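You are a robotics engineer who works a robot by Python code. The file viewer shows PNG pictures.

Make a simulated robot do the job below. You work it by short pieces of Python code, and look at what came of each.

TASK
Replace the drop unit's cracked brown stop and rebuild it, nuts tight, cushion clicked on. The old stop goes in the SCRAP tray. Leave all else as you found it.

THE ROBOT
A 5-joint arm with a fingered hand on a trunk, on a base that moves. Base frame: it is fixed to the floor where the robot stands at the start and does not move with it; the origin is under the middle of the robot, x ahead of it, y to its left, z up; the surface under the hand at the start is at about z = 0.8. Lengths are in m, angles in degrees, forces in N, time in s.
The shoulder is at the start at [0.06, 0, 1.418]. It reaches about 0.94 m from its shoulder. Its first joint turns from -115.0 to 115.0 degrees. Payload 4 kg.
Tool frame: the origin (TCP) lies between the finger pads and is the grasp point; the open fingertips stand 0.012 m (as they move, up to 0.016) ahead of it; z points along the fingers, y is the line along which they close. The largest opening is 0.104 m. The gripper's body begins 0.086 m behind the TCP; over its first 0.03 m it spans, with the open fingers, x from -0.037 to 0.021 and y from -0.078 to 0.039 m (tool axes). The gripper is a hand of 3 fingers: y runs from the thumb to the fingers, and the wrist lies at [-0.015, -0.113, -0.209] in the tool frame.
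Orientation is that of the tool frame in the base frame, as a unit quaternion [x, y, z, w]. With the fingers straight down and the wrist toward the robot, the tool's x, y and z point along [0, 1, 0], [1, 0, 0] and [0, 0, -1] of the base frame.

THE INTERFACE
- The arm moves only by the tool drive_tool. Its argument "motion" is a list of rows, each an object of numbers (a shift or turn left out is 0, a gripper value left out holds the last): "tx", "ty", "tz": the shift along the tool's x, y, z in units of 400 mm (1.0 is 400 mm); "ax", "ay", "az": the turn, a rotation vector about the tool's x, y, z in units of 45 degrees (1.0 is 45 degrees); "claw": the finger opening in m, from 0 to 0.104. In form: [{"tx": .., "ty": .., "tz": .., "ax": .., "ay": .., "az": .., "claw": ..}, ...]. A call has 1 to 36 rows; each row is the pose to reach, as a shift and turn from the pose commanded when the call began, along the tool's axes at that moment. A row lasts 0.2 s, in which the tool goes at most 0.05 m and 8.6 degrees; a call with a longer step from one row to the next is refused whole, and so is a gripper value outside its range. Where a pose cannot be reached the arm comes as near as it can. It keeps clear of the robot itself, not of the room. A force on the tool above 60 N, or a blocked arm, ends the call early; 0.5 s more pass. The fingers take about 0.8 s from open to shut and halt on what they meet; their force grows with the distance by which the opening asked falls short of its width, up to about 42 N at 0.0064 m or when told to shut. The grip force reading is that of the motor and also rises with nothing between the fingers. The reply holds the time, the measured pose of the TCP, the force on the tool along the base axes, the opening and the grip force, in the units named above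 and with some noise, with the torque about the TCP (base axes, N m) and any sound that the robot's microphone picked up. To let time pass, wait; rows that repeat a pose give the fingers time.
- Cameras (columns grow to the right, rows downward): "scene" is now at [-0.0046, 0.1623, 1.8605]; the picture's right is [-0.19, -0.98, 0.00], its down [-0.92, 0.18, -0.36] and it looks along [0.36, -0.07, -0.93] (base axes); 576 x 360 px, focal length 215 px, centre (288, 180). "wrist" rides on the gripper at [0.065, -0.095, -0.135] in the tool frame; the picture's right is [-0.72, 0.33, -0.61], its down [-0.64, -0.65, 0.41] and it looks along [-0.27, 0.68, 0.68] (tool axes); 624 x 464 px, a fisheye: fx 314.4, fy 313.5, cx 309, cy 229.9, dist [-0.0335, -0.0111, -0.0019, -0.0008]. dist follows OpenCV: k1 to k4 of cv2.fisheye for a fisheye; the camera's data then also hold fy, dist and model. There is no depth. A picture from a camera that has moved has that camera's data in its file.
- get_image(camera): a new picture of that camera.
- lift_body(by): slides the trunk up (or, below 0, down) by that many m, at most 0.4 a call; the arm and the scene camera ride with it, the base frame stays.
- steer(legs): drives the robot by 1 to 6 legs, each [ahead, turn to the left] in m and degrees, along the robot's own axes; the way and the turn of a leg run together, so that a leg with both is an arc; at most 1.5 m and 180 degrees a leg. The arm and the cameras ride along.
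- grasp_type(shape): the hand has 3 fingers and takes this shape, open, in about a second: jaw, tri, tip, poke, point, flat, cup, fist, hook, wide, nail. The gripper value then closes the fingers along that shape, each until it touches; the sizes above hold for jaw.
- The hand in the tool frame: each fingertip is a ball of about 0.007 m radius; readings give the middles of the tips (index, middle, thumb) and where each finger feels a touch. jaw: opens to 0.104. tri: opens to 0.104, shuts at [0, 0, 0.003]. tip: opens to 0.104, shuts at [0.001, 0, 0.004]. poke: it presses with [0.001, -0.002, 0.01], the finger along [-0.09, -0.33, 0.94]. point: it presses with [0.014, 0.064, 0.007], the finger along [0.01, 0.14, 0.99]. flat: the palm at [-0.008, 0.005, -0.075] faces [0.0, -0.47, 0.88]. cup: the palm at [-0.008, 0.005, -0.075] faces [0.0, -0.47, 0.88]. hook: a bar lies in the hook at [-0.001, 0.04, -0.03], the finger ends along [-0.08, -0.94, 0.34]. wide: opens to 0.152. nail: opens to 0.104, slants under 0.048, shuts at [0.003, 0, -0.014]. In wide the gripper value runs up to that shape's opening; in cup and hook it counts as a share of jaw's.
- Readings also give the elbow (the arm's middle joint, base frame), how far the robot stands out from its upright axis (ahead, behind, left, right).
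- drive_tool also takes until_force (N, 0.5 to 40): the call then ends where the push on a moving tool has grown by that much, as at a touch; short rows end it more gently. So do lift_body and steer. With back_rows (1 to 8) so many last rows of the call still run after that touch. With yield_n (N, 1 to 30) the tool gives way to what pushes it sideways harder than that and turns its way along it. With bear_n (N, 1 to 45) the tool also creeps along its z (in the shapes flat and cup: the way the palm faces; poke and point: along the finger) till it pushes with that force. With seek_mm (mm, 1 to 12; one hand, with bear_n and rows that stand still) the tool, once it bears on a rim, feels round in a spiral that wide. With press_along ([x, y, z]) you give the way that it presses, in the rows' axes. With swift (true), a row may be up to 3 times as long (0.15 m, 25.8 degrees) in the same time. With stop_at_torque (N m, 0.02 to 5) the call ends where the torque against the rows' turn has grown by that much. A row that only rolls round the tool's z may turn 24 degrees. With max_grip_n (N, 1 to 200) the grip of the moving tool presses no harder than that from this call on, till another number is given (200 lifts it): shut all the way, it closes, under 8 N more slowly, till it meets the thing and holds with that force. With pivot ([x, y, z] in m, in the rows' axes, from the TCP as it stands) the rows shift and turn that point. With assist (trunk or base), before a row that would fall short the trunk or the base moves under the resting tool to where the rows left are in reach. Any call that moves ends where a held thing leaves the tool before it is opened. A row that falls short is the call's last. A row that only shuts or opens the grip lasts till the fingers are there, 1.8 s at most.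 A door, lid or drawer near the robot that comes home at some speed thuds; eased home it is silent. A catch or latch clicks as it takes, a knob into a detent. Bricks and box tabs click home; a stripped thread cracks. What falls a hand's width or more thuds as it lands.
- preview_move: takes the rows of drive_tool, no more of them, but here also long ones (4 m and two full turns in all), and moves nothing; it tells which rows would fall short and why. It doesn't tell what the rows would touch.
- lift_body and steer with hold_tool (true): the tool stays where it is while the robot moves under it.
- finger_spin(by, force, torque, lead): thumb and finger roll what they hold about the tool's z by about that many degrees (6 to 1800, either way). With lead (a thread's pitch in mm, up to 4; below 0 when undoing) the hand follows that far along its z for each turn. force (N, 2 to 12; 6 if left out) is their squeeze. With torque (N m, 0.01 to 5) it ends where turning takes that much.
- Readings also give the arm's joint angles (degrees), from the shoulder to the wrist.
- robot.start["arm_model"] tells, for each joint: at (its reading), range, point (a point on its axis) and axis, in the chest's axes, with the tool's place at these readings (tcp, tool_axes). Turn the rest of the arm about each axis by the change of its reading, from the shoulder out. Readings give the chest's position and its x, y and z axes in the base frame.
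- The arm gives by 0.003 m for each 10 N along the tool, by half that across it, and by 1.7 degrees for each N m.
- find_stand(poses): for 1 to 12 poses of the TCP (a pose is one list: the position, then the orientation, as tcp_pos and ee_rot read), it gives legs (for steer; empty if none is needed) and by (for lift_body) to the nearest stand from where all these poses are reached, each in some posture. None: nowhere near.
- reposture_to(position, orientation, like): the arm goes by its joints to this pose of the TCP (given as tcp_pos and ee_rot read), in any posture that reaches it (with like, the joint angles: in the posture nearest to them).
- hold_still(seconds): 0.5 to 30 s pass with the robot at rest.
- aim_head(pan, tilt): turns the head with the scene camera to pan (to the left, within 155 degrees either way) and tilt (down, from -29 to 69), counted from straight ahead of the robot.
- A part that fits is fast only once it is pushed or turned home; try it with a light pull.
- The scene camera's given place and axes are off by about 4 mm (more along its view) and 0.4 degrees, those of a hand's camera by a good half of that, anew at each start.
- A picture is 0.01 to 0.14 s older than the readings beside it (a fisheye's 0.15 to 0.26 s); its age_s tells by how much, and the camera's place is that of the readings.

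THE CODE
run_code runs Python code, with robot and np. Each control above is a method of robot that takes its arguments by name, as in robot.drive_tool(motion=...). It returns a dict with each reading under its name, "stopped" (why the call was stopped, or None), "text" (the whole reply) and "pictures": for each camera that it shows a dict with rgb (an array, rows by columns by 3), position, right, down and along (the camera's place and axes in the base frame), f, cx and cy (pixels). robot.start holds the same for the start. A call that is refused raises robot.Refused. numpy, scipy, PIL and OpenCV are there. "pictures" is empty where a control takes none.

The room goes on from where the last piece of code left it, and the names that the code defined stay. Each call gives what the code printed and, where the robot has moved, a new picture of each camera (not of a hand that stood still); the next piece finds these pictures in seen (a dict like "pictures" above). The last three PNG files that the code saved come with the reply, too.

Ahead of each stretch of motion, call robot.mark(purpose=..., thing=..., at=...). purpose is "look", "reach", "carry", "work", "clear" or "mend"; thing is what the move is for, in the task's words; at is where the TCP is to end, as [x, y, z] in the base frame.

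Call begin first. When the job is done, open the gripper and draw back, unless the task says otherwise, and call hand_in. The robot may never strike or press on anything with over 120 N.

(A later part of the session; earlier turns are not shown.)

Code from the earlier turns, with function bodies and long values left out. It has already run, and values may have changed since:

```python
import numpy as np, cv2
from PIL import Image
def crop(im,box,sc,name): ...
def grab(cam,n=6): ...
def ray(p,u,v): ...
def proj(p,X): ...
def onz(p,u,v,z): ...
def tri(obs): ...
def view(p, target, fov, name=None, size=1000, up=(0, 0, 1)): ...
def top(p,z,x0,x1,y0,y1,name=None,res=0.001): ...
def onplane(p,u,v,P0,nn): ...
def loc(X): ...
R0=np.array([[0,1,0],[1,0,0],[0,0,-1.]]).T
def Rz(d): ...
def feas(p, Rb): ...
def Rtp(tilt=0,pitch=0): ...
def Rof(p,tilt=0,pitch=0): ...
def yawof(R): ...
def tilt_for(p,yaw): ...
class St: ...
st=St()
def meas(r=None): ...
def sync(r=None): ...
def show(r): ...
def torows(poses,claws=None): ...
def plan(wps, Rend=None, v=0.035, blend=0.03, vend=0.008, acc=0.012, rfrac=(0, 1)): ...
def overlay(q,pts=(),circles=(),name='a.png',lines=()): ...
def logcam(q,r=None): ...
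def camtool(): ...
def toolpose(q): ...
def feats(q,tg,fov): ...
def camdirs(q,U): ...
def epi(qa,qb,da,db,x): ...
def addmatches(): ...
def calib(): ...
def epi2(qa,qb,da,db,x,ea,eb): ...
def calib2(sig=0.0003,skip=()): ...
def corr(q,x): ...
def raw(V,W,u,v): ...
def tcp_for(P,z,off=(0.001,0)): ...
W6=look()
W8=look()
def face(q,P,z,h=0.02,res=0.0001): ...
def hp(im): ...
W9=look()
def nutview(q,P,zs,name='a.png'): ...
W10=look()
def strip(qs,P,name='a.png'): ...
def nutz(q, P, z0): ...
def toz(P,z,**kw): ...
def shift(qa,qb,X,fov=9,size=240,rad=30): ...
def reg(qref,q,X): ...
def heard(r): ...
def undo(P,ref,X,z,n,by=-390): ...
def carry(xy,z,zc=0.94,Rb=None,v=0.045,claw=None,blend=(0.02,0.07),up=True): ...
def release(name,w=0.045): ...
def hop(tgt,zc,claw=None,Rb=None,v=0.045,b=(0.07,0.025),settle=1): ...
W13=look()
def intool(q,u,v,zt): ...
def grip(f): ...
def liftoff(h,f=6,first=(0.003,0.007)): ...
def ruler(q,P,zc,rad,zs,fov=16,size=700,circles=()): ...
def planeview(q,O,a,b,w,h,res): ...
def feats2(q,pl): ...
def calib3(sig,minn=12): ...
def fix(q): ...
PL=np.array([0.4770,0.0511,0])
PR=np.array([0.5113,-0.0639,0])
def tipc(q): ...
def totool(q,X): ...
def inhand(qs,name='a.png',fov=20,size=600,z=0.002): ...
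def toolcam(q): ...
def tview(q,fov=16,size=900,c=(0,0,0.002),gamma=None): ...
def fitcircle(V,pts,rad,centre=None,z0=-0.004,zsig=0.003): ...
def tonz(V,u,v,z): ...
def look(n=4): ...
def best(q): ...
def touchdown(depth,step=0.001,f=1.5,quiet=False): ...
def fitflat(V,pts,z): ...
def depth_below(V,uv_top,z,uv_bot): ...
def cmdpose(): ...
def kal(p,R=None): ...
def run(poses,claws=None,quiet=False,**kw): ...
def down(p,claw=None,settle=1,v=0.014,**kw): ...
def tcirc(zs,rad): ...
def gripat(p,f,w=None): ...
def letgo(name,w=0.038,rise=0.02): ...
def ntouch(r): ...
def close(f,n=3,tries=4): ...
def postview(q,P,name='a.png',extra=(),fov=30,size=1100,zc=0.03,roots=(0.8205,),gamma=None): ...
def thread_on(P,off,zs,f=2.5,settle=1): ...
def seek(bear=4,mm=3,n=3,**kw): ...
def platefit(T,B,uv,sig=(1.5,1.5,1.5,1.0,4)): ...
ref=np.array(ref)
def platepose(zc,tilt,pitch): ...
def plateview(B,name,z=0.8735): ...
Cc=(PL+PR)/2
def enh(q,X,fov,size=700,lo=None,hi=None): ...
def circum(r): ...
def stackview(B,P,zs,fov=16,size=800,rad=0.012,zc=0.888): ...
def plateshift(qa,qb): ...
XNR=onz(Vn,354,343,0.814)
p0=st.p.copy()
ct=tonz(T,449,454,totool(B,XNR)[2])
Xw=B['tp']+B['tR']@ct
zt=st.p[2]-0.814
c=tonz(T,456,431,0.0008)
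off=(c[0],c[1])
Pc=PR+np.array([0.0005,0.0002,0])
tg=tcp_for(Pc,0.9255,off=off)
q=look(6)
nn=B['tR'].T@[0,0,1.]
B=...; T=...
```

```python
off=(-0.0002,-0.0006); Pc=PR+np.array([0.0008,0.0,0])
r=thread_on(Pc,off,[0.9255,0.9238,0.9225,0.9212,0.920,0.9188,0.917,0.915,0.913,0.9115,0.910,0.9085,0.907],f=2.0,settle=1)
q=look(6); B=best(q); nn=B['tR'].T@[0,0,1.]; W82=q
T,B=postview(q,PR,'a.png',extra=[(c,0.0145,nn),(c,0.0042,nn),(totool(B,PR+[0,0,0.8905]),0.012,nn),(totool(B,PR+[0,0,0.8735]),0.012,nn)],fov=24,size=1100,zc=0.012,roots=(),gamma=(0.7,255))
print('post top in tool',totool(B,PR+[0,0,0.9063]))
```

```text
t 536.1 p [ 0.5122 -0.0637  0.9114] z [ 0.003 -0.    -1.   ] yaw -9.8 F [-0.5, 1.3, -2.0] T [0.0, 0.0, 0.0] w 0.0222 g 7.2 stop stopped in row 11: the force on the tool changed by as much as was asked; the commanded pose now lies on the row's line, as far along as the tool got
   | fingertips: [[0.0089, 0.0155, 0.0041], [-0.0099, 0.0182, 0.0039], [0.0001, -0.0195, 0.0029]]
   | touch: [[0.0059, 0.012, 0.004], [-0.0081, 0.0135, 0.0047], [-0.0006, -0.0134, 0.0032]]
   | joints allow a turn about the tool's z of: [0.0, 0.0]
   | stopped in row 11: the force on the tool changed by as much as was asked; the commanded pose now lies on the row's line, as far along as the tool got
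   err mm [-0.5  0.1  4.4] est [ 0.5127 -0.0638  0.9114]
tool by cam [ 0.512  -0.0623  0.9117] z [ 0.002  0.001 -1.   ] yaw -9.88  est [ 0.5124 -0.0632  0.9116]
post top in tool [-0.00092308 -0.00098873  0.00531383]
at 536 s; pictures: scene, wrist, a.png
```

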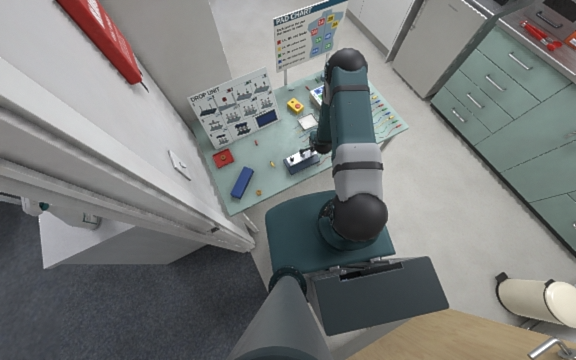

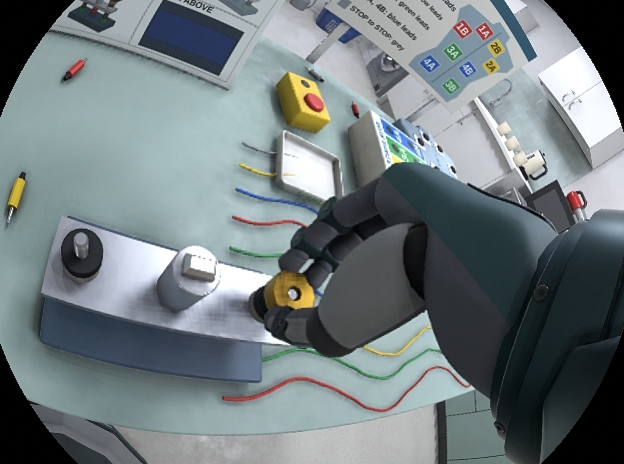

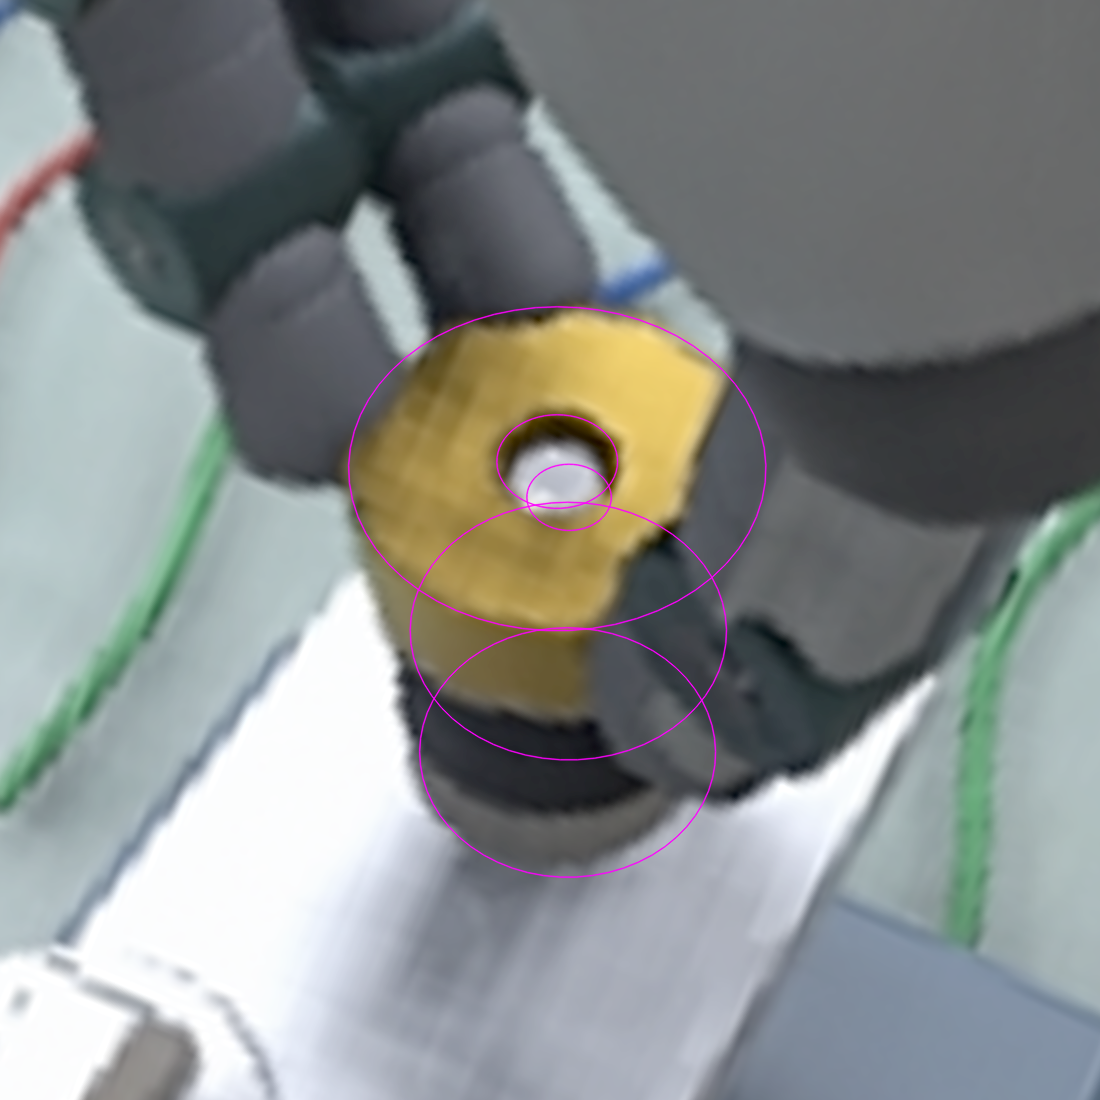

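```python
p0=st.p.copy(); tg=tcp_for(PR+np.array([0.0005,0.0002,0]),0.9050,off=(0.0,-0.0005))
robot.mark(purpose='reach',thing='right nut',at=[float(v) for v in tg])
r=run([(p0,st.R),(p0,st.R),((p0+tg)/2,st.R),(tg,feas(tg,st.R))],[0.032,0.042,0.042,0.042])
r=robot.grasp_type(shape='tip'); st.last=r; show(r)
q=look(6); B=best(q); W83=q; nn=B['tR'].T@[0,0,1.]
ims=[]
for Q in (W13,W83):
    Q=best(Q); V=view(Q,PR+[0,0,0.897],18,size=800); ims.append(overlay(V,circles=[(PR+[0,0,0.904],0.0145),(PR+[0,0,0.9063],0.003),(PR+[0,0,0.8735],0.012)],name='tmp.bmp'))
Image.fromarray(np.hstack(ims)).save('a.png'); print(totool(B,PR+[0,0,0.9063]))
```

```text
t 538.2 p [ 0.5138 -0.0644  0.9064] z [ 0.003 -0.    -1.   ] yaw -10.0 F [0.4, -0.1, 0.4] T [0.03, 0.0, 0.02] w 0.0389 g 0.2 stop None
   | fingertips: [[0.0089, 0.027, 0.0046], [-0.0095, 0.0271, 0.0042], [-0.0001, -0.0275, 0.0033]]
   | joints allow a turn about the tool's z of: [0.0, 0.0]
   err mm [ 1.5 -0.6  1.4] est [ 0.5129 -0.064   0.9057]
t 539.1 p [ 0.5115 -0.0642  0.9051] z [ 0.003 -0.    -1.   ] yaw -10.0 F [0.7, -0.5, -0.1] T [0.02, 0.0, 0.0] w 0.0977 g 0.1 stop None
   | fingertips: [[-0.0004, 0.058, 0.0024], [-0.0092, -0.0035, -0.045], [-0.0001, -0.0593, 0.0023]]
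tool by cam [ 0.5115 -0.0639  0.9059] z [ 0.002  0.    -1.   ] yaw -10.07  est [ 0.5125 -0.064   0.9058]
[-0.00010862 -0.00118587 -0.00052013]
at 543 s; pictures: scene, wrist, a.png
```

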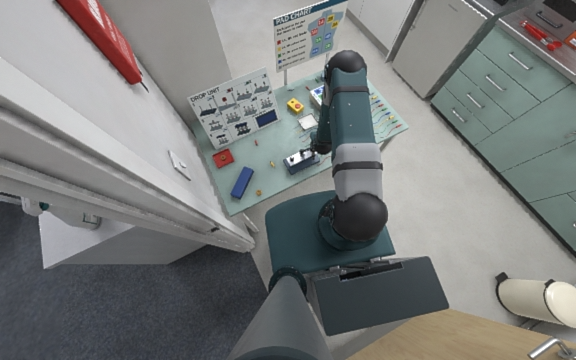

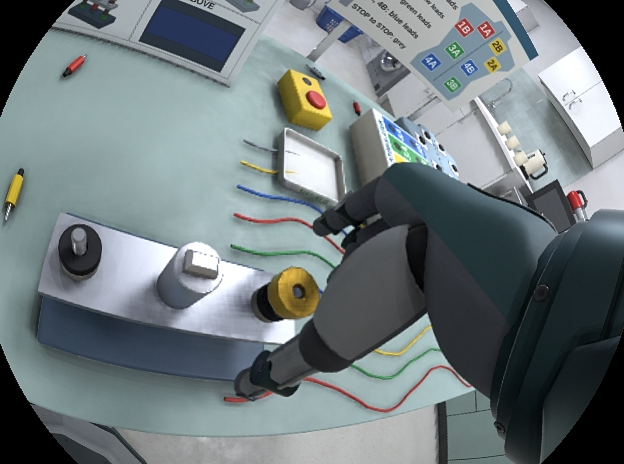

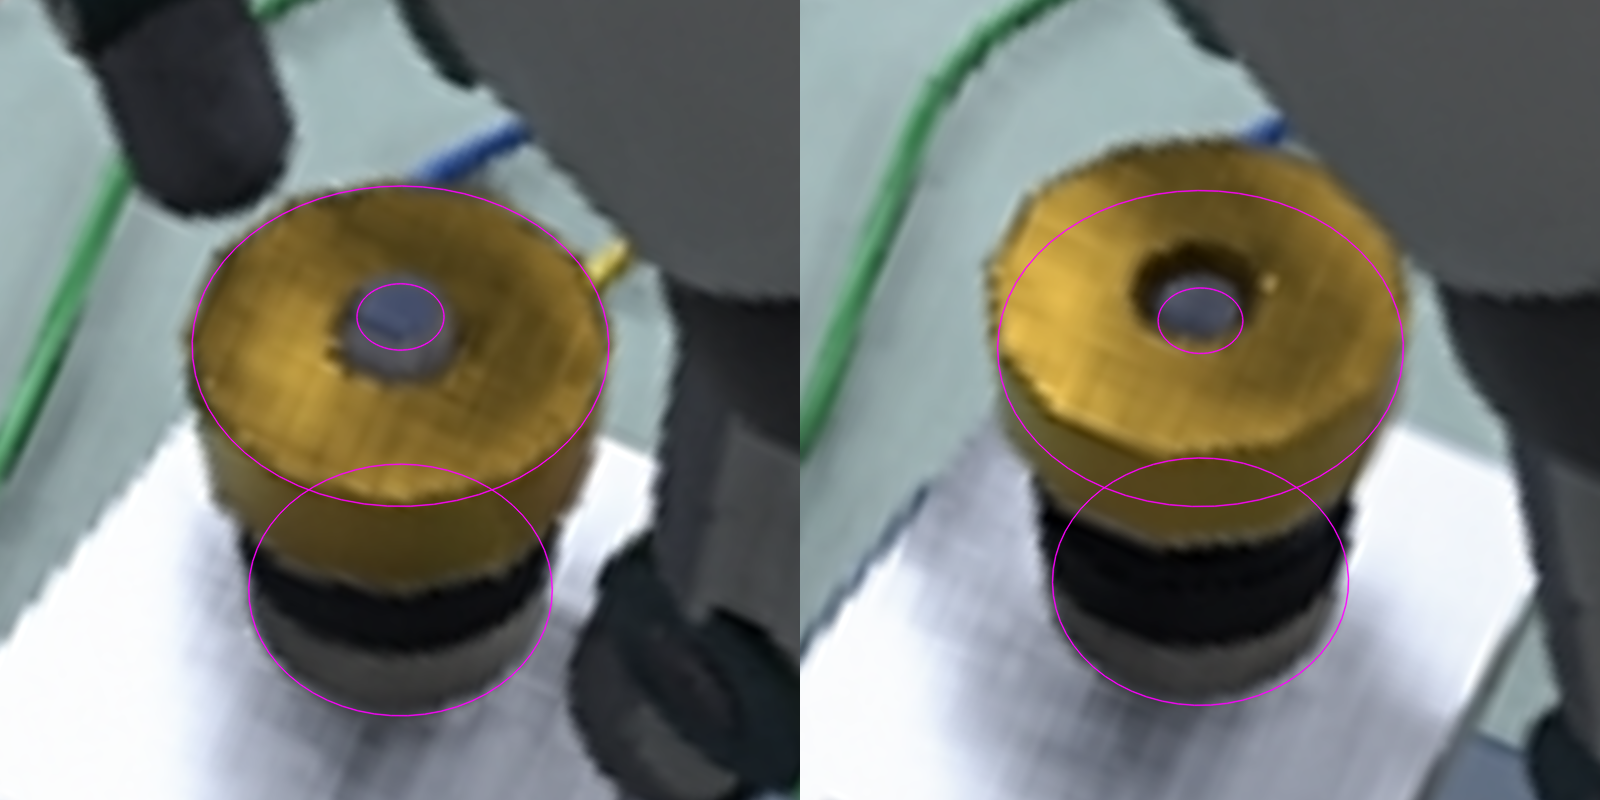

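```python
def gap(q,P):
    # height of the nut body's lower edge over the ring's lower edge, on the side facing the camera
    B=best(q); d=P-B['position']; d[2]=0; d/=np.linalg.norm(d); a0=np.arctan2(-d[1],-d[0]); zs=np.arange(0.876,0.903,0.00005); o1=[];o2=[]
    for a in np.radians(np.linspace(-30,5,12)):
        e=np.array([np.cos(a0+a),np.sin(a0+a),0])
        def samp(rad):
            m=proj(B,P+rad*e+np.outer(zs,[0,0,1])).astype(np.float32); return cv2.remap(q['f32'],m[None,:,0],m[None,:,1],cv2.INTER_LINEAR)[0]
        c1=samp(0.0143); y=c1[:,0]; k=(zs>0.888); i0=np.argmin(np.where((zs>0.886)&(zs<0.8925),y,999)); hi=np.median(y[zs>0.9005]); 
        j=i0+np.argmax(y[i0:]>(y[i0]+np.median(y[i0+60:i0+200][y[i0+60:i0+200]>y[i0]+20]))/2); o1.append(zs[j])
        y=samp(0.012).mean(1); i0=np.argmin(np.where((zs>0.8835)&(zs<0.887),y,999)); hi=np.median(y[(zs>0.878)&(zs<0.880)])
        j=i0-np.argmax(y[:i0][::-1]>(y[i0]+hi)/2); o2.append(zs[j])
    return round(float(np.median(o1)-np.median(o2))*1000,2),round(float(np.median(o1)),4),round(float(np.median(o2)),4)
print('orig R',gap(W13,PR),'now',gap(W83,PR),'orig L',gap(W6,PL),gap(W8,PL),gap(W9,PL),gap(W10,PL))
robot.mark(purpose='work',thing='right nut',at=[float(v) for v in st.p])
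r=robot.finger_spin(by=390,force=6); st.last=r; show(r); st.fresh=True
q=look(6); W84=q; print(gap(q,PR))
def nutcmp(qs,P,name='a.png'):
    ims=[]
    for Q in qs:
        Q=best(Q); V=view(Q,P+[0,0,0.897],18,size=700); ims.append(overlay(V,circles=[(P+[0,0,0.904],0.0145),(P+[0,0,0.9063],0.003),(P+[0,0,0.8735],0.012)],name='tmp.bmp'))
    Image.fromarray(np.hstack(ims)).save(name)
nutcmp((W13,W83,W84),PR)
```

```text
numpy/_core/fromnumeric.py:3860: RuntimeWarning: Mean of empty slice.
  return _methods._mean(a, axis=axis, dtype=dtype,
numpy/_core/_methods.py:144: RuntimeWarning: invalid value encountered in divide
  ret = ret.dtype.type(ret / rcount)
orig R (11.4, 0.8934, 0.882) now (11.27, 0.893, 0.8817) orig L (12.0, 0.8926, 0.8806) (11.67, 0.8929, 0.8812) (13.42, 0.8944, 0.8809) (15.05, 0.8968, 0.8817)
t 572.0 p [ 0.512  -0.0646  0.9053] z [ 0.003 -0.    -1.   ] yaw -10.0 F [-1.3, 0.7, 0.5] T [0.01, 0.01, -0.02] w 0.0287 g 0.0 stop None
   | mean force: [0.82, -0.01, 0.03]
   | fingertips: [[0.009, 0.0211, 0.0055], [-0.0094, -0.003, -0.0514], [-0.0088, -0.0247, 0.003]]
   | fingers rolled: 392.0
   | strokes: 12
tool by cam [ 0.5115 -0.0639  0.9058] z [ 0.002  0.001 -1.   ] yaw -10.08  est [ 0.5123 -0.064   0.9058]
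(14.95, 0.8965, 0.8816)
at 572 s; pictures: scene, wrist
```

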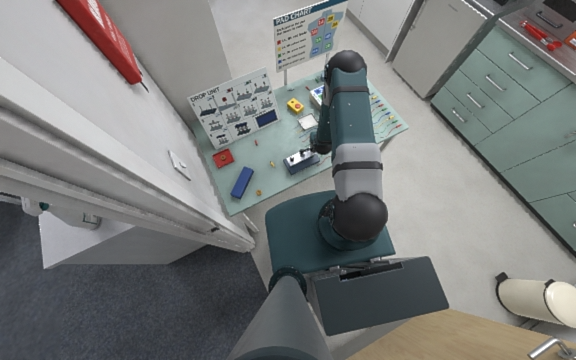

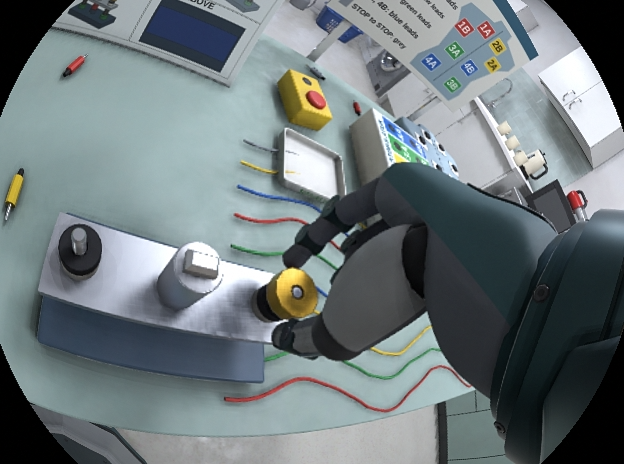

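```python
def gap(q,P):
    B=best(q); d=P-B['position']; d[2]=0; d/=np.linalg.norm(d); a0=np.arctan2(-d[1],-d[0]); zs=np.arange(0.876,0.905,0.00005); o1=[];o2=[]
    for a in np.radians(np.linspace(-25,10,12)):
        e=np.array([np.cos(a0+a),np.sin(a0+a),0])
        def samp(rad):
            m=proj(B,P+rad*e+np.outer(zs,[0,0,1])).astype(np.float32); return cv2.remap(q['f32'],m[None,:,0],m[None,:,1],cv2.INTER_LINEAR)[0]
        y=samp(0.0143)[:,0]; i0=np.argmin(np.where((zs>0.888)&(zs<0.8915),y,999)); j=i0+np.argmax(y[i0:]>y[i0]+22); hi=np.median(y[j+25:j+70])
        j=i0+np.argmax(y[i0:]>(y[i0]+hi)/2); o1.append(zs[j])
        y=samp(0.012).mean(1); i0=np.argmin(np.where((zs>0.8835)&(zs<0.887),y,999)); hi=np.median(y[(zs>0.878)&(zs<0.880)])
        j=i0-np.argmax(y[:i0][::-1]>(y[i0]+hi)/2); o2.append(zs[j])
    return round(float(np.median(o1)-np.median(o2))*1000,2),round(float(np.median(o1)),4),round(float(np.median(o2)),4)
print('orig R',gap(W13,PR),'before',gap(W83,PR),'now',gap(W84,PR),'orig L',gap(W6,PL),gap(W8,PL),gap(W9,PL),gap(W10,PL))
nutcmp((W13,W83,W84),PR,'n1.png')
```

```text
orig R (11.42, 0.8935, 0.8821) before (17.02, 0.8987, 0.8817) now (15.4, 0.897, 0.8816) orig L (11.85, 0.8924, 0.8806) (11.67, 0.8929, 0.8812) (13.47, 0.8944, 0.8809) (15.07, 0.8969, 0.8818)
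at 572 s; pictures: none, as the robot has not moved
```

```python
def nutcmp(qs,P,name='a.png'):
    ims=[]
    for Q in qs:
        Q=best(Q); V=view(Q,P+[0,0,0.897],18,size=600); ims.append(overlay(V,circles=[(P+[0,0,0.904],0.0145),(P+[0,0,0.9063],0.003),(P+[0,0,0.8735],0.012)],name='tmp.bmp'))
    Image.fromarray(np.hstack(ims)).save(name)
r=robot.finger_spin(by=390,force=6); st.last=r; show(r)
q=look(6); W85=q; g1=gap(q,PR); print(g1)
if 13.2<g1[0]<14.4:
    r=robot.finger_spin(by=390,force=6); st.last=r; show(r)
    q=look(6); W86=q; print(gap(q,PR))
nutcmp((W13,W85,q),PR)
```

```text
t 596.6 p [ 0.512  -0.0645  0.9054] z [ 0.003 -0.    -1.   ] yaw -10.0 F [-0.6, -0.5, 0.5] T [0.01, 0.0, -0.02] w 0.0277 g 0.0 stop None
   | mean force: [0.4, -0.05, 0.09]
   | fingertips: [[0.0039, 0.0216, 0.0043], [-0.0081, -0.0027, -0.0512], [-0.0049, -0.0233, 0.0022]]
   | fingers rolled: 387.0
   | strokes: 11
tool by cam [ 0.5115 -0.0639  0.9058] z [ 0.002  0.001 -1.   ] yaw -10.07  est [ 0.5123 -0.064   0.9058]
(13.7, 0.8954, 0.8817)
t 621.0 p [ 0.5121 -0.0645  0.9054] z [ 0.003 -0.    -1.   ] yaw -10.0 F [0.5, -0.9, -0.3] T [-0.01, 0.0, 0.01] w 0.0286 g 0.1 stop None
   | mean force: [-0.99, -0.11, 0.33]
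   | fingertips: [[0.0051, 0.0217, 0.0042], [-0.0098, -0.0033, -0.0503], [-0.0043, -0.023, 0.0035]]
   | fingers rolled: 392.0
   | strokes: 11
tool by cam [ 0.5116 -0.0638  0.9059] z [ 0.002  0.    -1.   ] yaw -10.06  est [ 0.5123 -0.064   0.9058]
(12.15, 0.8937, 0.8815)
at 621 s; pictures: scene, wrist, a.png
```

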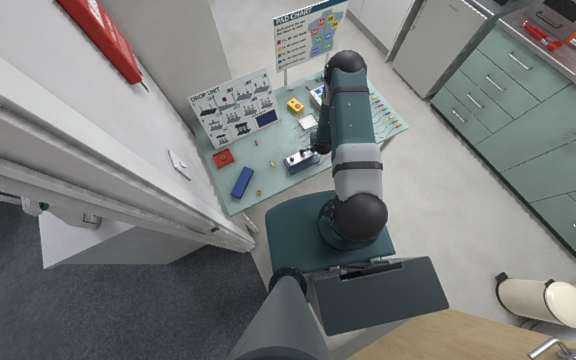

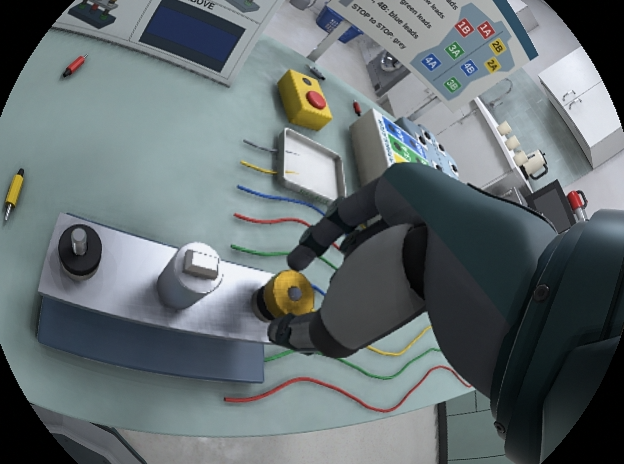

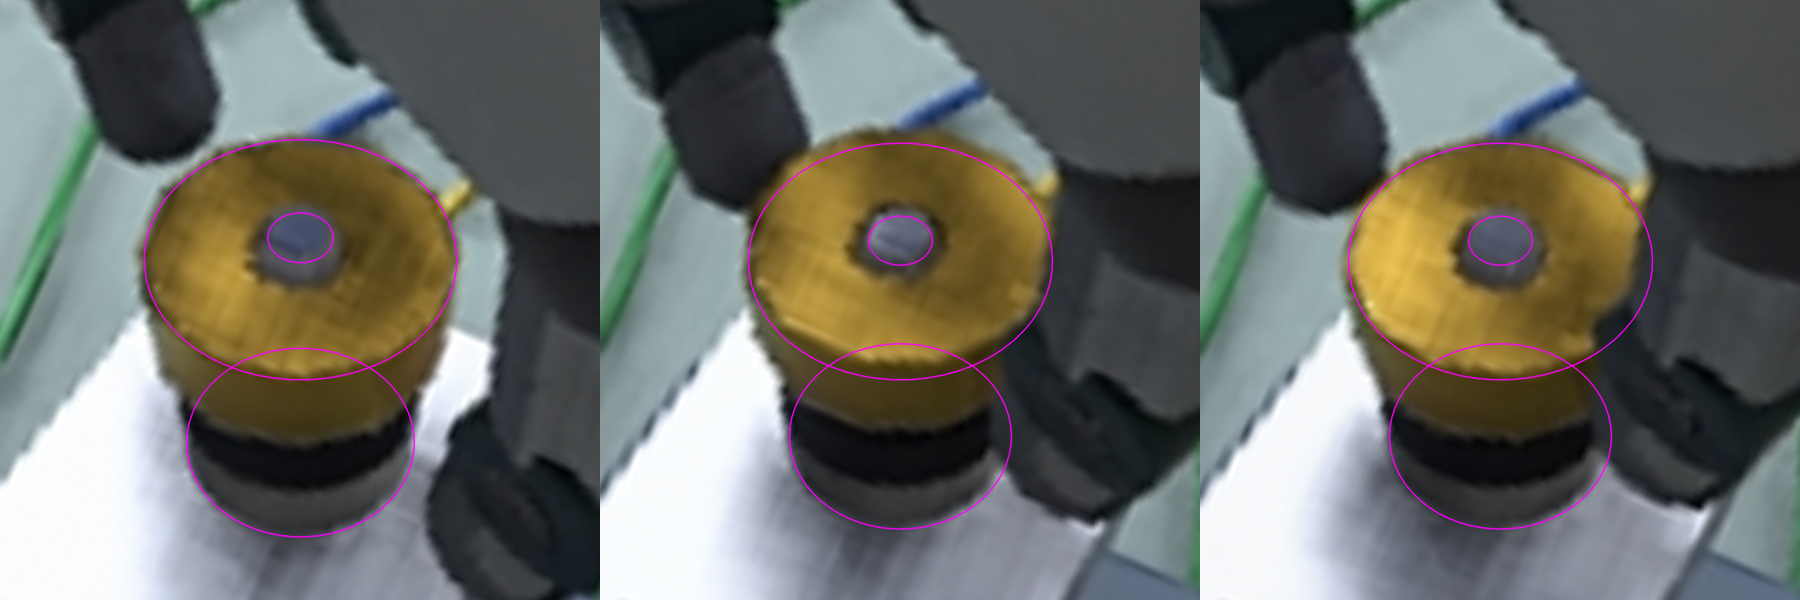

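```python
r=robot.finger_spin(by=300,force=12); st.last=r; show(r)
q=look(8); W87=q; print(gap(q,PR))
nutcmp((W13,W86,q),PR)
```

```text
t 645.5 p [ 0.5118 -0.0648  0.9055] z [ 0.  0. -1.] yaw -9.8 F [0.0, -0.9, 0.5] T [-0.01, 0.01, 0.02] w 0.0247 g 0.0 stop None
   | mean force: [-2.37, -0.08, 0.05]
   | fingertips: [[0.0095, 0.0211, 0.0049], [-0.0093, -0.003, -0.0495], [-0.0096, -0.0204, 0.0041]]
   | fingers rolled: 300.0
   | strokes: 11
tool by cam [ 0.5113 -0.0642  0.906 ] z [ 0.001 -0.001 -1.   ] yaw -10.01  est [ 0.5123 -0.064   0.9058]
(11.92, 0.893, 0.8811)
at 646 s; pictures: scene, wrist, a.png
```

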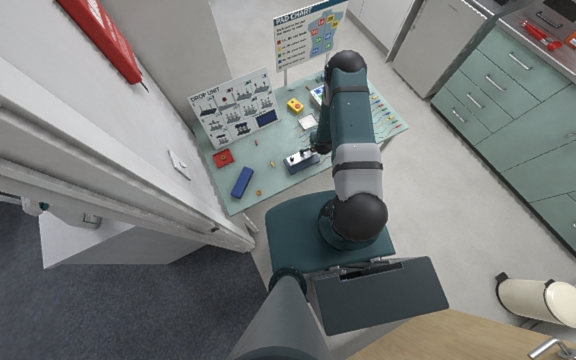

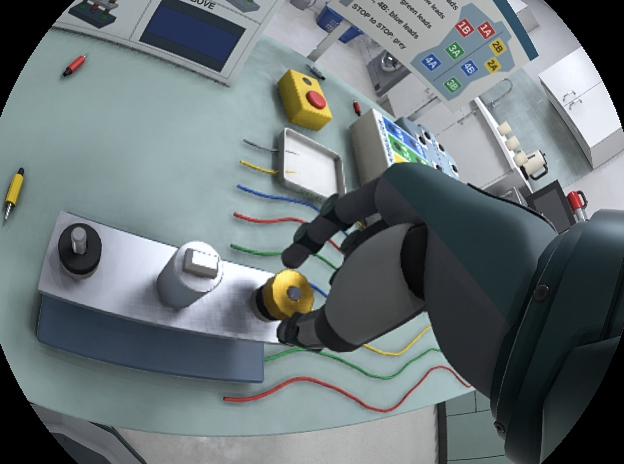

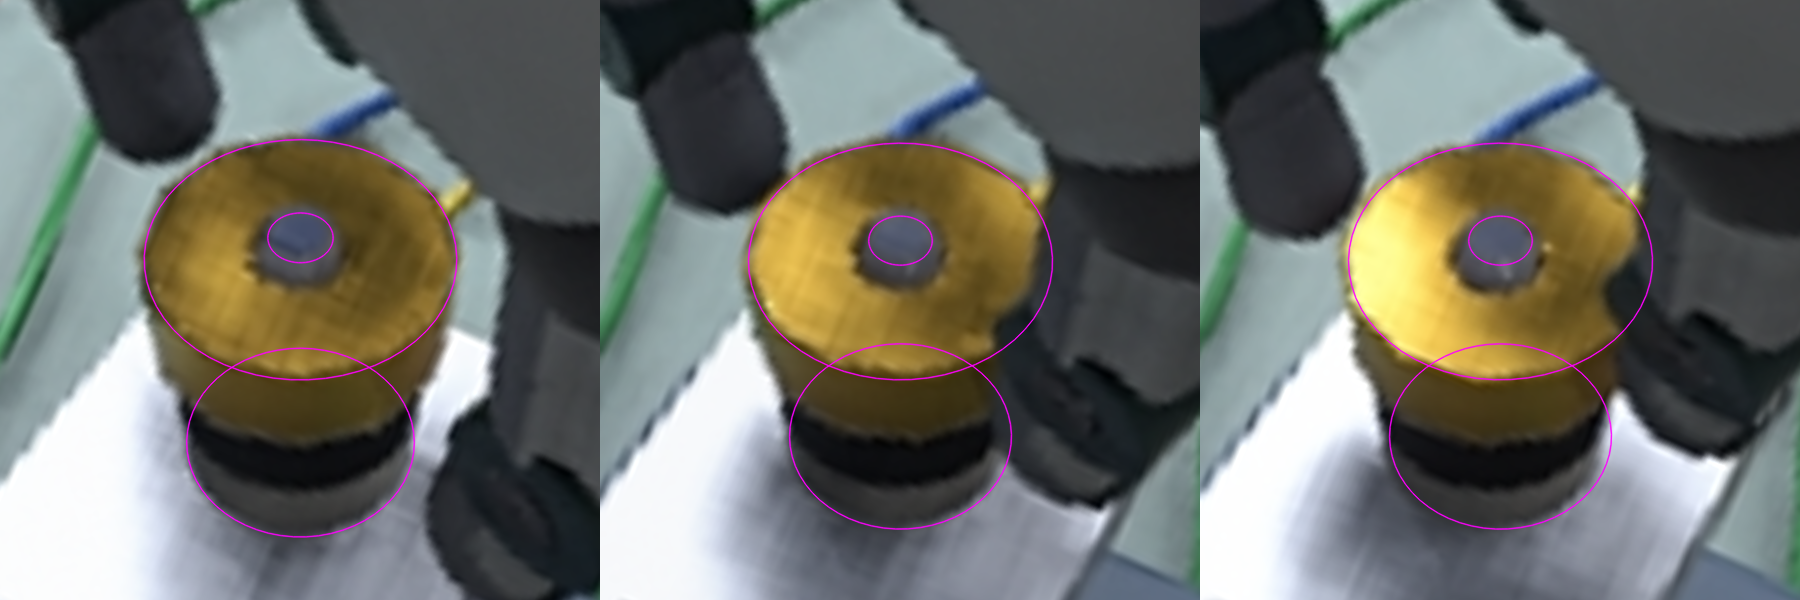

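```python
def dz(qa,qb,P,Xs,refs):
    A=best(qa); Bq=best(qb); out={}
    s0=np.mean([shift(A,Bq,X,fov=9)[0] for X in refs],0)
    for k,(X,fov) in Xs.items():
        s,cc=shift(A,Bq,X,fov=fov); s=s-s0; d=X-Bq['position']; d/=np.linalg.norm(d); e=np.array([0,0,1.])-d*d[2]
        out[k]=(round(float(s@e/(e@e))*1000,2),round(float(cc),2))
    return out
def nutfeat(q,P):
    d=P-best(q)['position']; d[2]=0; d/=np.linalg.norm(d); l=np.array([-d[1],d[0],0]); f=-d*0.9+l*0.43
    return {'post':(P+[0,0,0.9063],3),'far rim':(P+0.0143*(d*0.97-l*0.2)+[0,0,0.9045],3),'nut low edge':(P+0.0143*f+[0,0,0.8935],2.5),'ring low':(P+0.012*f+[0,0,0.8815],2.5)}
refsR=[np.array([0.4744,-0.1064,0.8205]),np.array([0.560,-0.11,0.80])]
for a,b in (('W85','W86'),('W86','W87'),('W13','W87')):
    print(a,b,dz(globals()[a],globals()[b],PR,nutfeat(W87,PR),refsR[:1]))
ims=[]
for Q in (W13,W86,W87):
    Q=best(Q); im=top(Q,0.9042,PR[0]-0.018,PR[0]+0.018,PR[1]-0.018,PR[1]+0.018,None,0.00006); ims.append(im)
Image.fromarray(np.hstack([i[:600,:600] for i in ims])).save('a.png')
```

```text
W85 W86 {'post': (1.16, 0.53), 'far rim': (-0.95, 0.91), 'nut low edge': (-1.52, 0.76), 'ring low': (0.14, 0.97)}
W86 W87 {'post': (-1.11, 0.68), 'far rim': (-1.04, 0.92), 'nut low edge': (-1.34, 0.77), 'ring low': (-0.8, 0.79)}
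W13 W87 {'post': (0.24, 0.42), 'far rim': (2.15, 0.77), 'nut low edge': (1.01, 0.85), 'ring low': (0.31, 0.73)}
at 646 s; pictures: a.png
```

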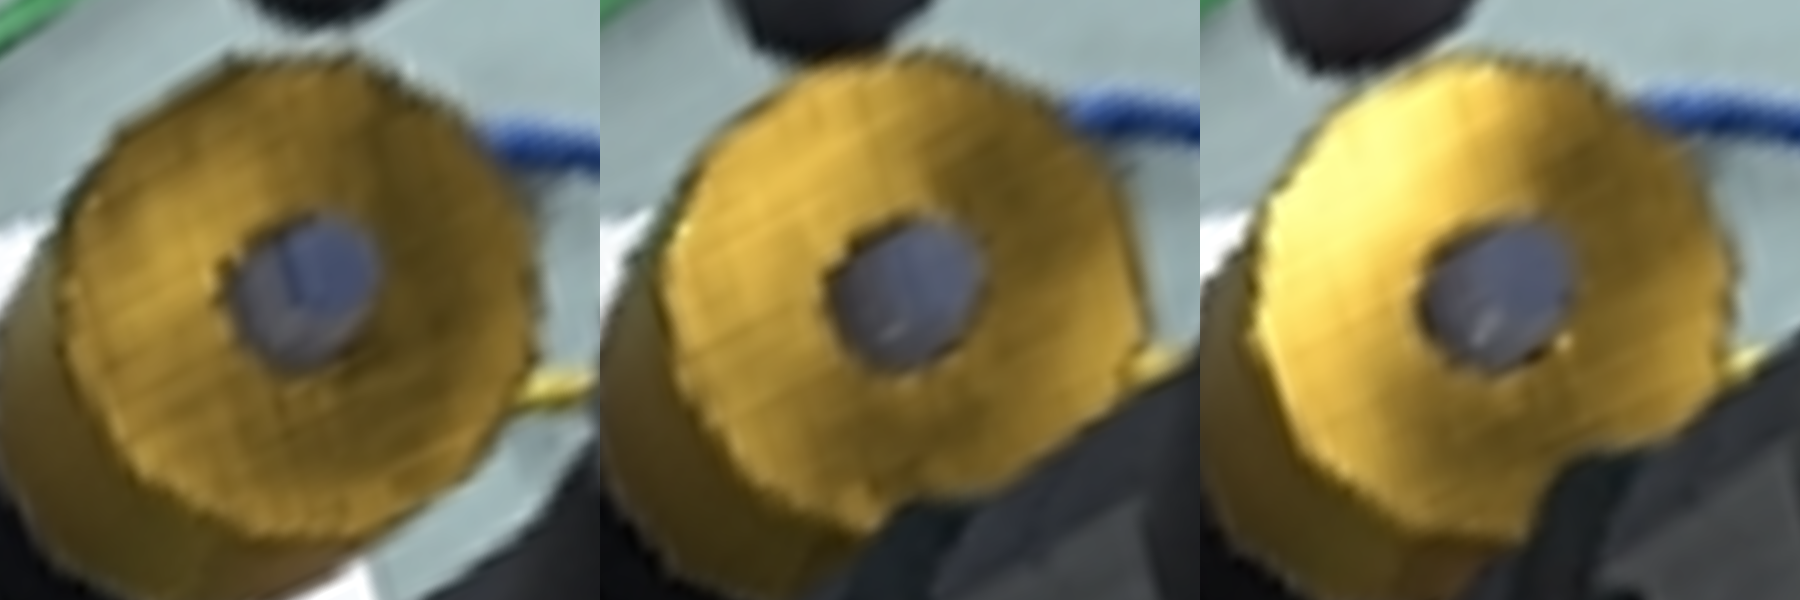

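```python
def nutface(q,P,z,res=0.0001,R=0.016):
    B=best(q); B=dict(B,rgb=q['f32'] if 'f32' in q else q['rgb'].astype(np.float32))
    im=top(B,z,P[0]-R,P[0]+R,P[1]-R,P[1]+R,None,res)[:320,:320]
    yel=((im[...,0]-im[...,2])>35); g=np.log(im[...,:2].mean(2)+5)
    # centre from the post/bore blob
    m=cv2.morphologyEx(yel.astype(np.uint8),cv2.MORPH_OPEN,np.ones((5,5),np.uint8))
    w=cv2.erode(m,np.ones((17,17),np.uint8)).astype(np.float32)
    bl=lambda a,s: cv2.GaussianBlur(a*w,(0,0),s)/(cv2.GaussianBlur(w,(0,0),s)+1e-4)
    hp=(bl(g,2.0)-bl(g,9))*w
    yy,xx=np.mgrid[:320,:320]; rr=np.hypot(xx-160,yy-160); hp*= (rr<128)&(rr>55)
    return hp.astype(np.float32)
def rotcorr(a,b):
    out=[]
    for ang in np.arange(0,360,2):
        M=cv2.getRotationMatrix2D((160,160),-float(ang),1); ar=cv2.warpAffine(a,M,(320,320))
        res=cv2.matchTemplate(np.pad(b,14),ar,cv2.TM_CCORR_NORMED); out.append(res.max())
    out=np.array(out); idx=[i for i in np.argsort(-out) if out[i]>=out[(i-1)%180] and out[i]>=out[(i+1)%180]][:4]
    return [(int(i*2),round(float(out[i]),2)) for i in idx]
F={k:nutface(globals()[k],PR,z) for k,z in (('W13',0.9042),('W83',0.9095),('W84',0.9079),('W85',0.9063),('W86',0.9047),('W87',0.9042))}
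for a,b in (('W83','W84'),('W84','W85'),('W85','W86'),('W86','W87'),('W13','W86'),('W13','W87'),('W85','W87')): print(a,b,rotcorr(F[a],F[b]))
Image.fromarray(np.clip(128+np.hstack(list(F.values()))*2500,0,255).astype(np.uint8)).save('a.png')
```

```text
W83 W84 [(0, 0.46), (342, 0.4), (312, 0.25), (48, 0.21)]
W84 W85 [(358, 0.39), (14, 0.31), (340, 0.25), (258, 0.16)]
W85 W86 [(356, 0.28), (8, 0.28), (30, 0.2), (340, 0.19)]
W86 W87 [(0, 0.49), (182, 0.21), (152, 0.18), (166, 0.17)]
W13 W86 [(2, 0.26), (342, 0.21), (36, 0.2), (12, 0.2)]
W13 W87 [(2, 0.26), (338, 0.21), (52, 0.19), (12, 0.18)]
W85 W87 [(358, 0.28), (14, 0.21), (250, 0.21), (26, 0.19)]
at 646 s; pictures: a.png
```

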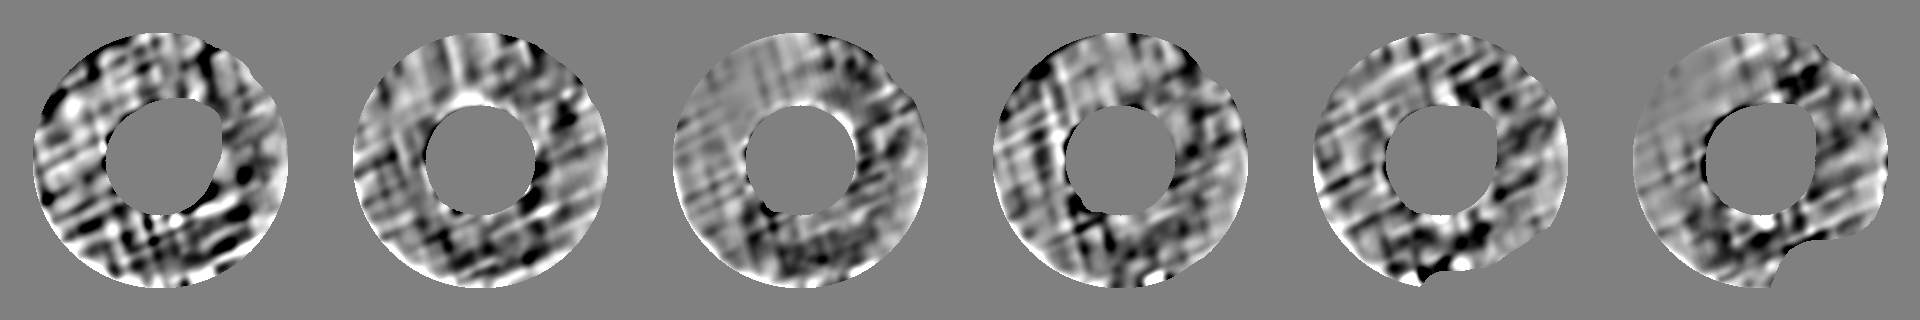

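```python
def nutangle(q,P,z,show_=False):
    B=best(q); f=q['f32']; d=P-B['position']; a0=np.degrees(np.arctan2(d[1],d[0]))
    angs=np.radians(a0+np.arange(-60,100,1.5)); rs=np.arange(0.0115,0.0175,0.00005); A=[];Rr=[]
    for a in angs:
        pts=P+np.outer(rs,[np.cos(a),np.sin(a),0])+[0,0,z]; m=proj(B,pts).astype(np.float32)
        c=cv2.remap(f,m[None,:,0],m[None,:,1],cv2.INTER_LINEAR)[0]
        cin=c[8:22].mean(0); cout=c[-18:].mean(0)
        if cin[0]-cin[2]<30 or cout[0]-cout[2]>15: continue
        w=np.array([0.3,0.59,0.11]); dl=(cin-cout)@w
        y=(c-cout)@w/dl if abs(dl)>35 else ((c[:,0]-c[:,2])-(cout[0]-cout[2]))/((cin[0]-cin[2])-(cout[0]-cout[2]))
        i=np.where(y>0.5)[0]
        if len(i) and i[-1]<len(rs)-1: A.append(a); Rr.append(rs[i[-1]]*1000)
    A=np.array(A);Rr=np.array(Rr)
    M=np.c_[np.ones_like(A),np.cos(A),np.sin(A),np.cos(2*A),np.sin(2*A),np.cos(12*A),np.sin(12*A)]
    x=np.linalg.lstsq(M,Rr,rcond=None)[0]; 
    return round(float(np.degrees(np.arctan2(x[6],x[5]))/12%30),1),round(float(np.hypot(x[5],x[6])),2),round(float(np.std(M@x-Rr)),2),len(A)
for k,z in (('W13',0.9042),('W83',0.9095),('W84',0.9079),('W85',0.9063),('W86',0.9047),('W87',0.9042)): print(k,nutangle(globals()[k],PR,z))
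```

```text
W13 (20.8, 0.22, 0.52, 105)
W83 (4.8, 0.23, 0.32, 107)
W84 (5.6, 0.28, 0.37, 107)
W85 (7.0, 0.2, 0.41, 106)
W86 (25.7, 0.31, 0.51, 104)
W87 (12.8, 0.41, 0.6, 107)
at 646 s; pictures: none, as the robot has not moved
```

```python
r=robot.finger_spin(by=50,force=12,torque=0.15); st.last=r; show(r)
q=look(8); W88=q; print(gap(q,PR),nutangle(q,PR,0.9042), 'before',nutangle(W87,PR,0.9042))
ims=[]
for Q in (W86,W87,W88):
    Q=best(Q); im=top(Q,0.9042,PR[0]-0.018,PR[0]+0.018,PR[1]-0.018,PR[1]+0.018,None,0.00006); ims.append(im)
Image.fromarray(np.hstack([i[:600,:600] for i in ims])).save('a.png')
```

```text
t 654.7 p [ 0.512  -0.065   0.9055] z [ 0.  0. -1.] yaw -9.8 F [0.4, -0.3, 1.3] T [0.02, 0.04, -0.04] w 0.0281 g 0.1 stop None
   | mean force: [-1.27, 0.3, 0.23]
   | fingertips: [[0.008, 0.0216, 0.0045], [-0.008, -0.0032, -0.0513], [-0.0083, -0.0226, 0.0038]]
   | fingers rolled: 50.0
   | strokes: 3
tool by cam [ 0.5114 -0.0643  0.906 ] z [ 0.001 -0.001 -1.   ] yaw -10.02  est [ 0.5123 -0.064   0.9058]
(12.02, 0.8924, 0.8804) (10.1, 0.05, 0.63, 102) before (12.8, 0.41, 0.6, 107)
at 655 s; pictures: scene, wrist, a.png
```

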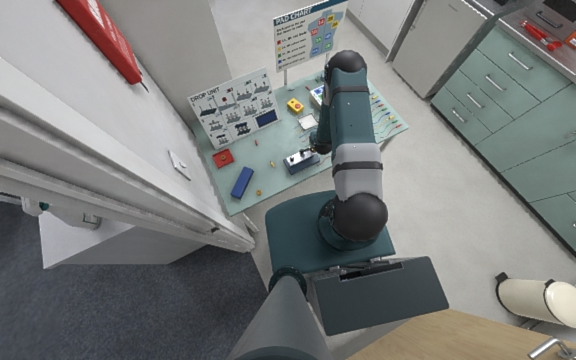

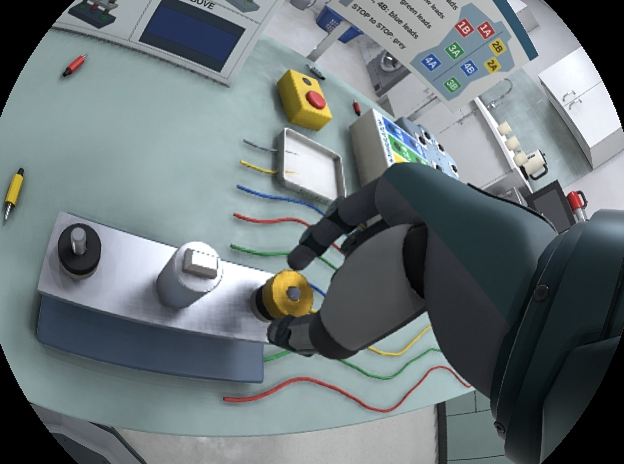

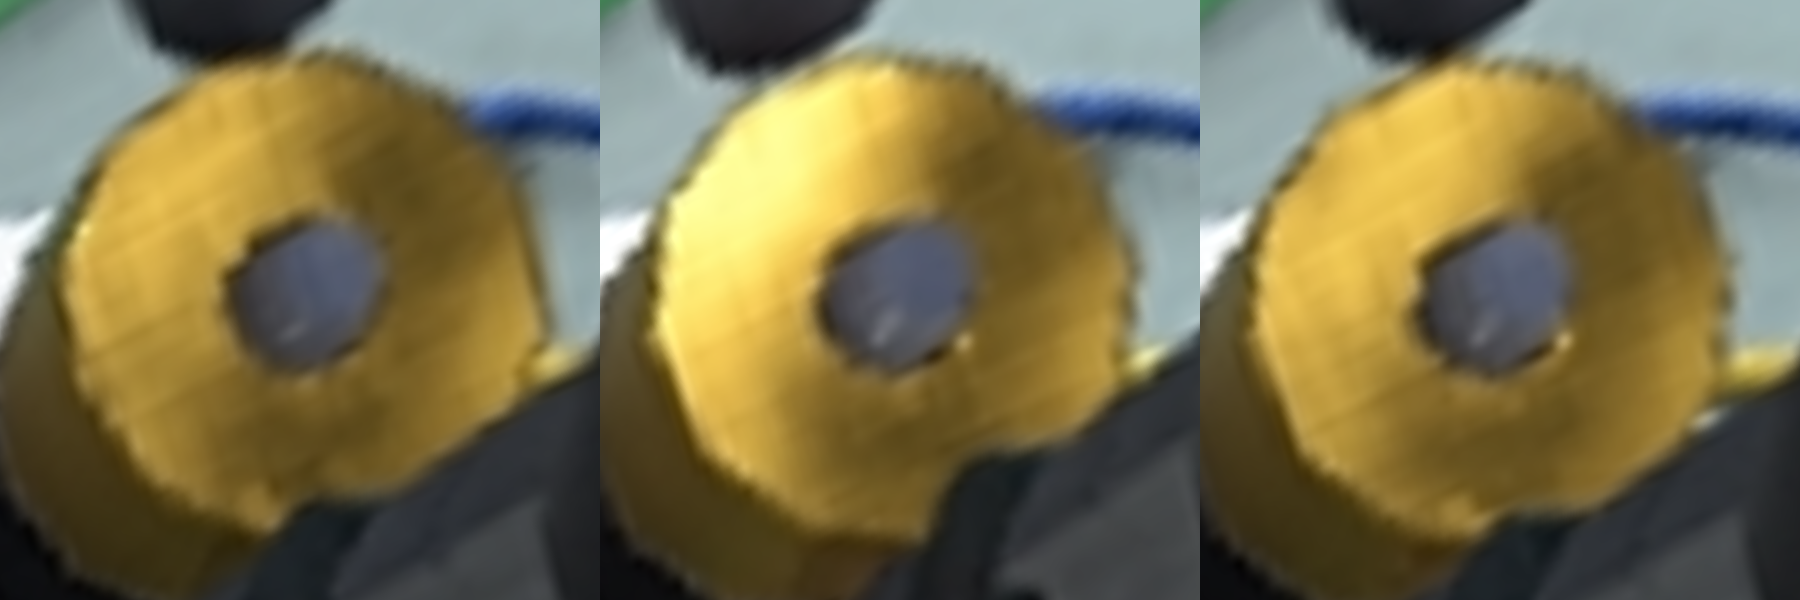

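```python
def patchflow(qa,qb,uv,h=7,up=8):
    def g(q):
        f=np.log(q['f32'].mean(2)+8); u,v=uv
        M=np.array([[1/up,0,u-h-3],[0,1/up,v-h-3]],np.float32); n=int(2*(h+3)*up)
        im=cv2.warpAffine(f,M,(n,n),flags=cv2.INTER_CUBIC|cv2.WARP_INVERSE_MAP); return cv2.GaussianBlur(im,(0,0),up*0.5)
    a=g(qa); b=g(qb); m=3*up; res=cv2.matchTemplate(b,a[m:-m,m:-m],cv2.TM_CCOEFF_NORMED); j,i=np.unravel_index(res.argmax(),res.shape); dx,dy=float(i-m),float(j-m)
    if 0<i<2*m and 0<j<2*m:
        dx+=0.5*(res[j,i-1]-res[j,i+1])/(res[j,i-1]-2*res[j,i]+res[j,i+1]); dy+=0.5*(res[j-1,i]-res[j+1,i])/(res[j-1,i]-2*res[j,i]+res[j+1,i])
    return np.round([dx/up,dy/up],2),round(float(res.max()),2)
Bq=best(W86); pts={'base NR':np.array([0.4744,-0.1064,0.8205]),'green lead end':None,'boss peg':Cc+[0,0,0.917],'left ring':PL+[0,0,0.895],'plate FL':ref[0],'plate NL':ref[1]}
uvs={k:proj(Bq,X) for k,X in pts.items() if X is not None}; uvs['green lead end']=np.array([233.,246]); uvs['red lead end']=np.array([227.,399]); uvs['tray corner']=np.array([283.,188]); uvs['base NL']=np.array([41.,340])
print('px per mm up at nut',np.round(proj(Bq,PR+[0,0,0.905])-proj(Bq,PR+[0,0,0.904]),2),'at boss',np.round(proj(Bq,Cc+[0,0,0.918])-proj(Bq,Cc+[0,0,0.917]),2))
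for k,uv in uvs.items():
    print('%-15s'%k,np.round(uv),[patchflow(globals()[a],globals()[b],uv) for a,b in (('W85','W86'),('W86','W87'),('W87','W88'))])
crop=lambda q: cv2.resize(q['rgb'][255:335,240:330],None,fx=7,fy=7,interpolation=cv2.INTER_CUBIC)
ims=[crop(x) for x in (W86,W87,W88)]
for im in ims:
    for x in range(0,630,70): cv2.line(im,(x,0),(x,560),(255,0,255),1)
    for y in range(0,560,70): cv2.line(im,(0,y),(630,y),(255,0,255),1)
Image.fromarray(np.hstack(ims)).save('a.png')
d=np.clip(128+ (W88['f32']/W88['f32'][380:420,100:200].mean()-W86['f32']/W86['f32'][380:420,100:200].mean())*300,0,255).astype(np.uint8)
Image.fromarray(cv2.resize(d[190:420,20:360],None,fx=4,fy=4,interpolation=cv2.INTER_CUBIC)).save('b.png')
```

```text
px per mm up at nut [ 1.01 -0.45] at boss [ 0.73 -0.71]
base NR         [266. 380.] [(array([-0.01,  0.27], dtype=float32), 1.0), (array([-0.3 , -0.69], dtype=float32), 0.99), (array([-0.26,  0.22], dtype=float32), 1.0)]
boss peg        [202. 262.] [(array([-0.91,  0.  ], dtype=float32), 1.0), (array([-0.07, -1.28], dtype=float32), 1.0), (array([-2.22, -0.11], dtype=float32), 1.0)]
left ring       [ 79. 245.] [(array([-0.02,  0.17], dtype=float32), 0.99), (array([-0.12, -0.79], dtype=float32), 0.98), (array([-0.37,  0.13], dtype=float32), 0.97)]
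plate FL        [ 62. 212.] [(array([-0.04,  0.15], dtype=float32), 0.99), (array([ 0.47, -1.45], dtype=float32), 0.92), (array([-0.36,  0.22], dtype=float32), 0.98)]
plate NL        [ 38. 291.] [(array([-0.01,  0.02], dtype=float32), 1.0), (array([-0.14, -1.83], dtype=float32), 1.0), (array([-0.35,  0.27], dtype=float32), 1.0)]
green lead end  [233. 246.] [(array([-0.1 ,  0.13], dtype=float32), 0.99), (array([-0.03, -0.49], dtype=float32), 0.98), (array([-0.2 ,  0.19], dtype=float32), 0.99)]
red lead end    [227. 399.] [(array([-0.05,  0.16], dtype=float32), 0.98), (array([-0.55, -0.76], dtype=float32), 0.98), (array([-0.3 ,  0.23], dtype=float32), 0.98)]
tray corner     [283. 188.] [(array([-0.4 ,  0.17], dtype=float32), 0.99), (array([ 0.17, -0.24], dtype=float32), 0.99), (array([-0.26,  0.15], dtype=float32), 0.99)]
base NL         [ 41. 340.] [(array([0.01, 0.05], dtype=float32), 1.0), (array([-0.13, -0.7 ], dtype=float32), 0.98), (array([-0.24,  0.32], dtype=float32), 0.99)]
at 655 s; pictures: a.png, b.png
```

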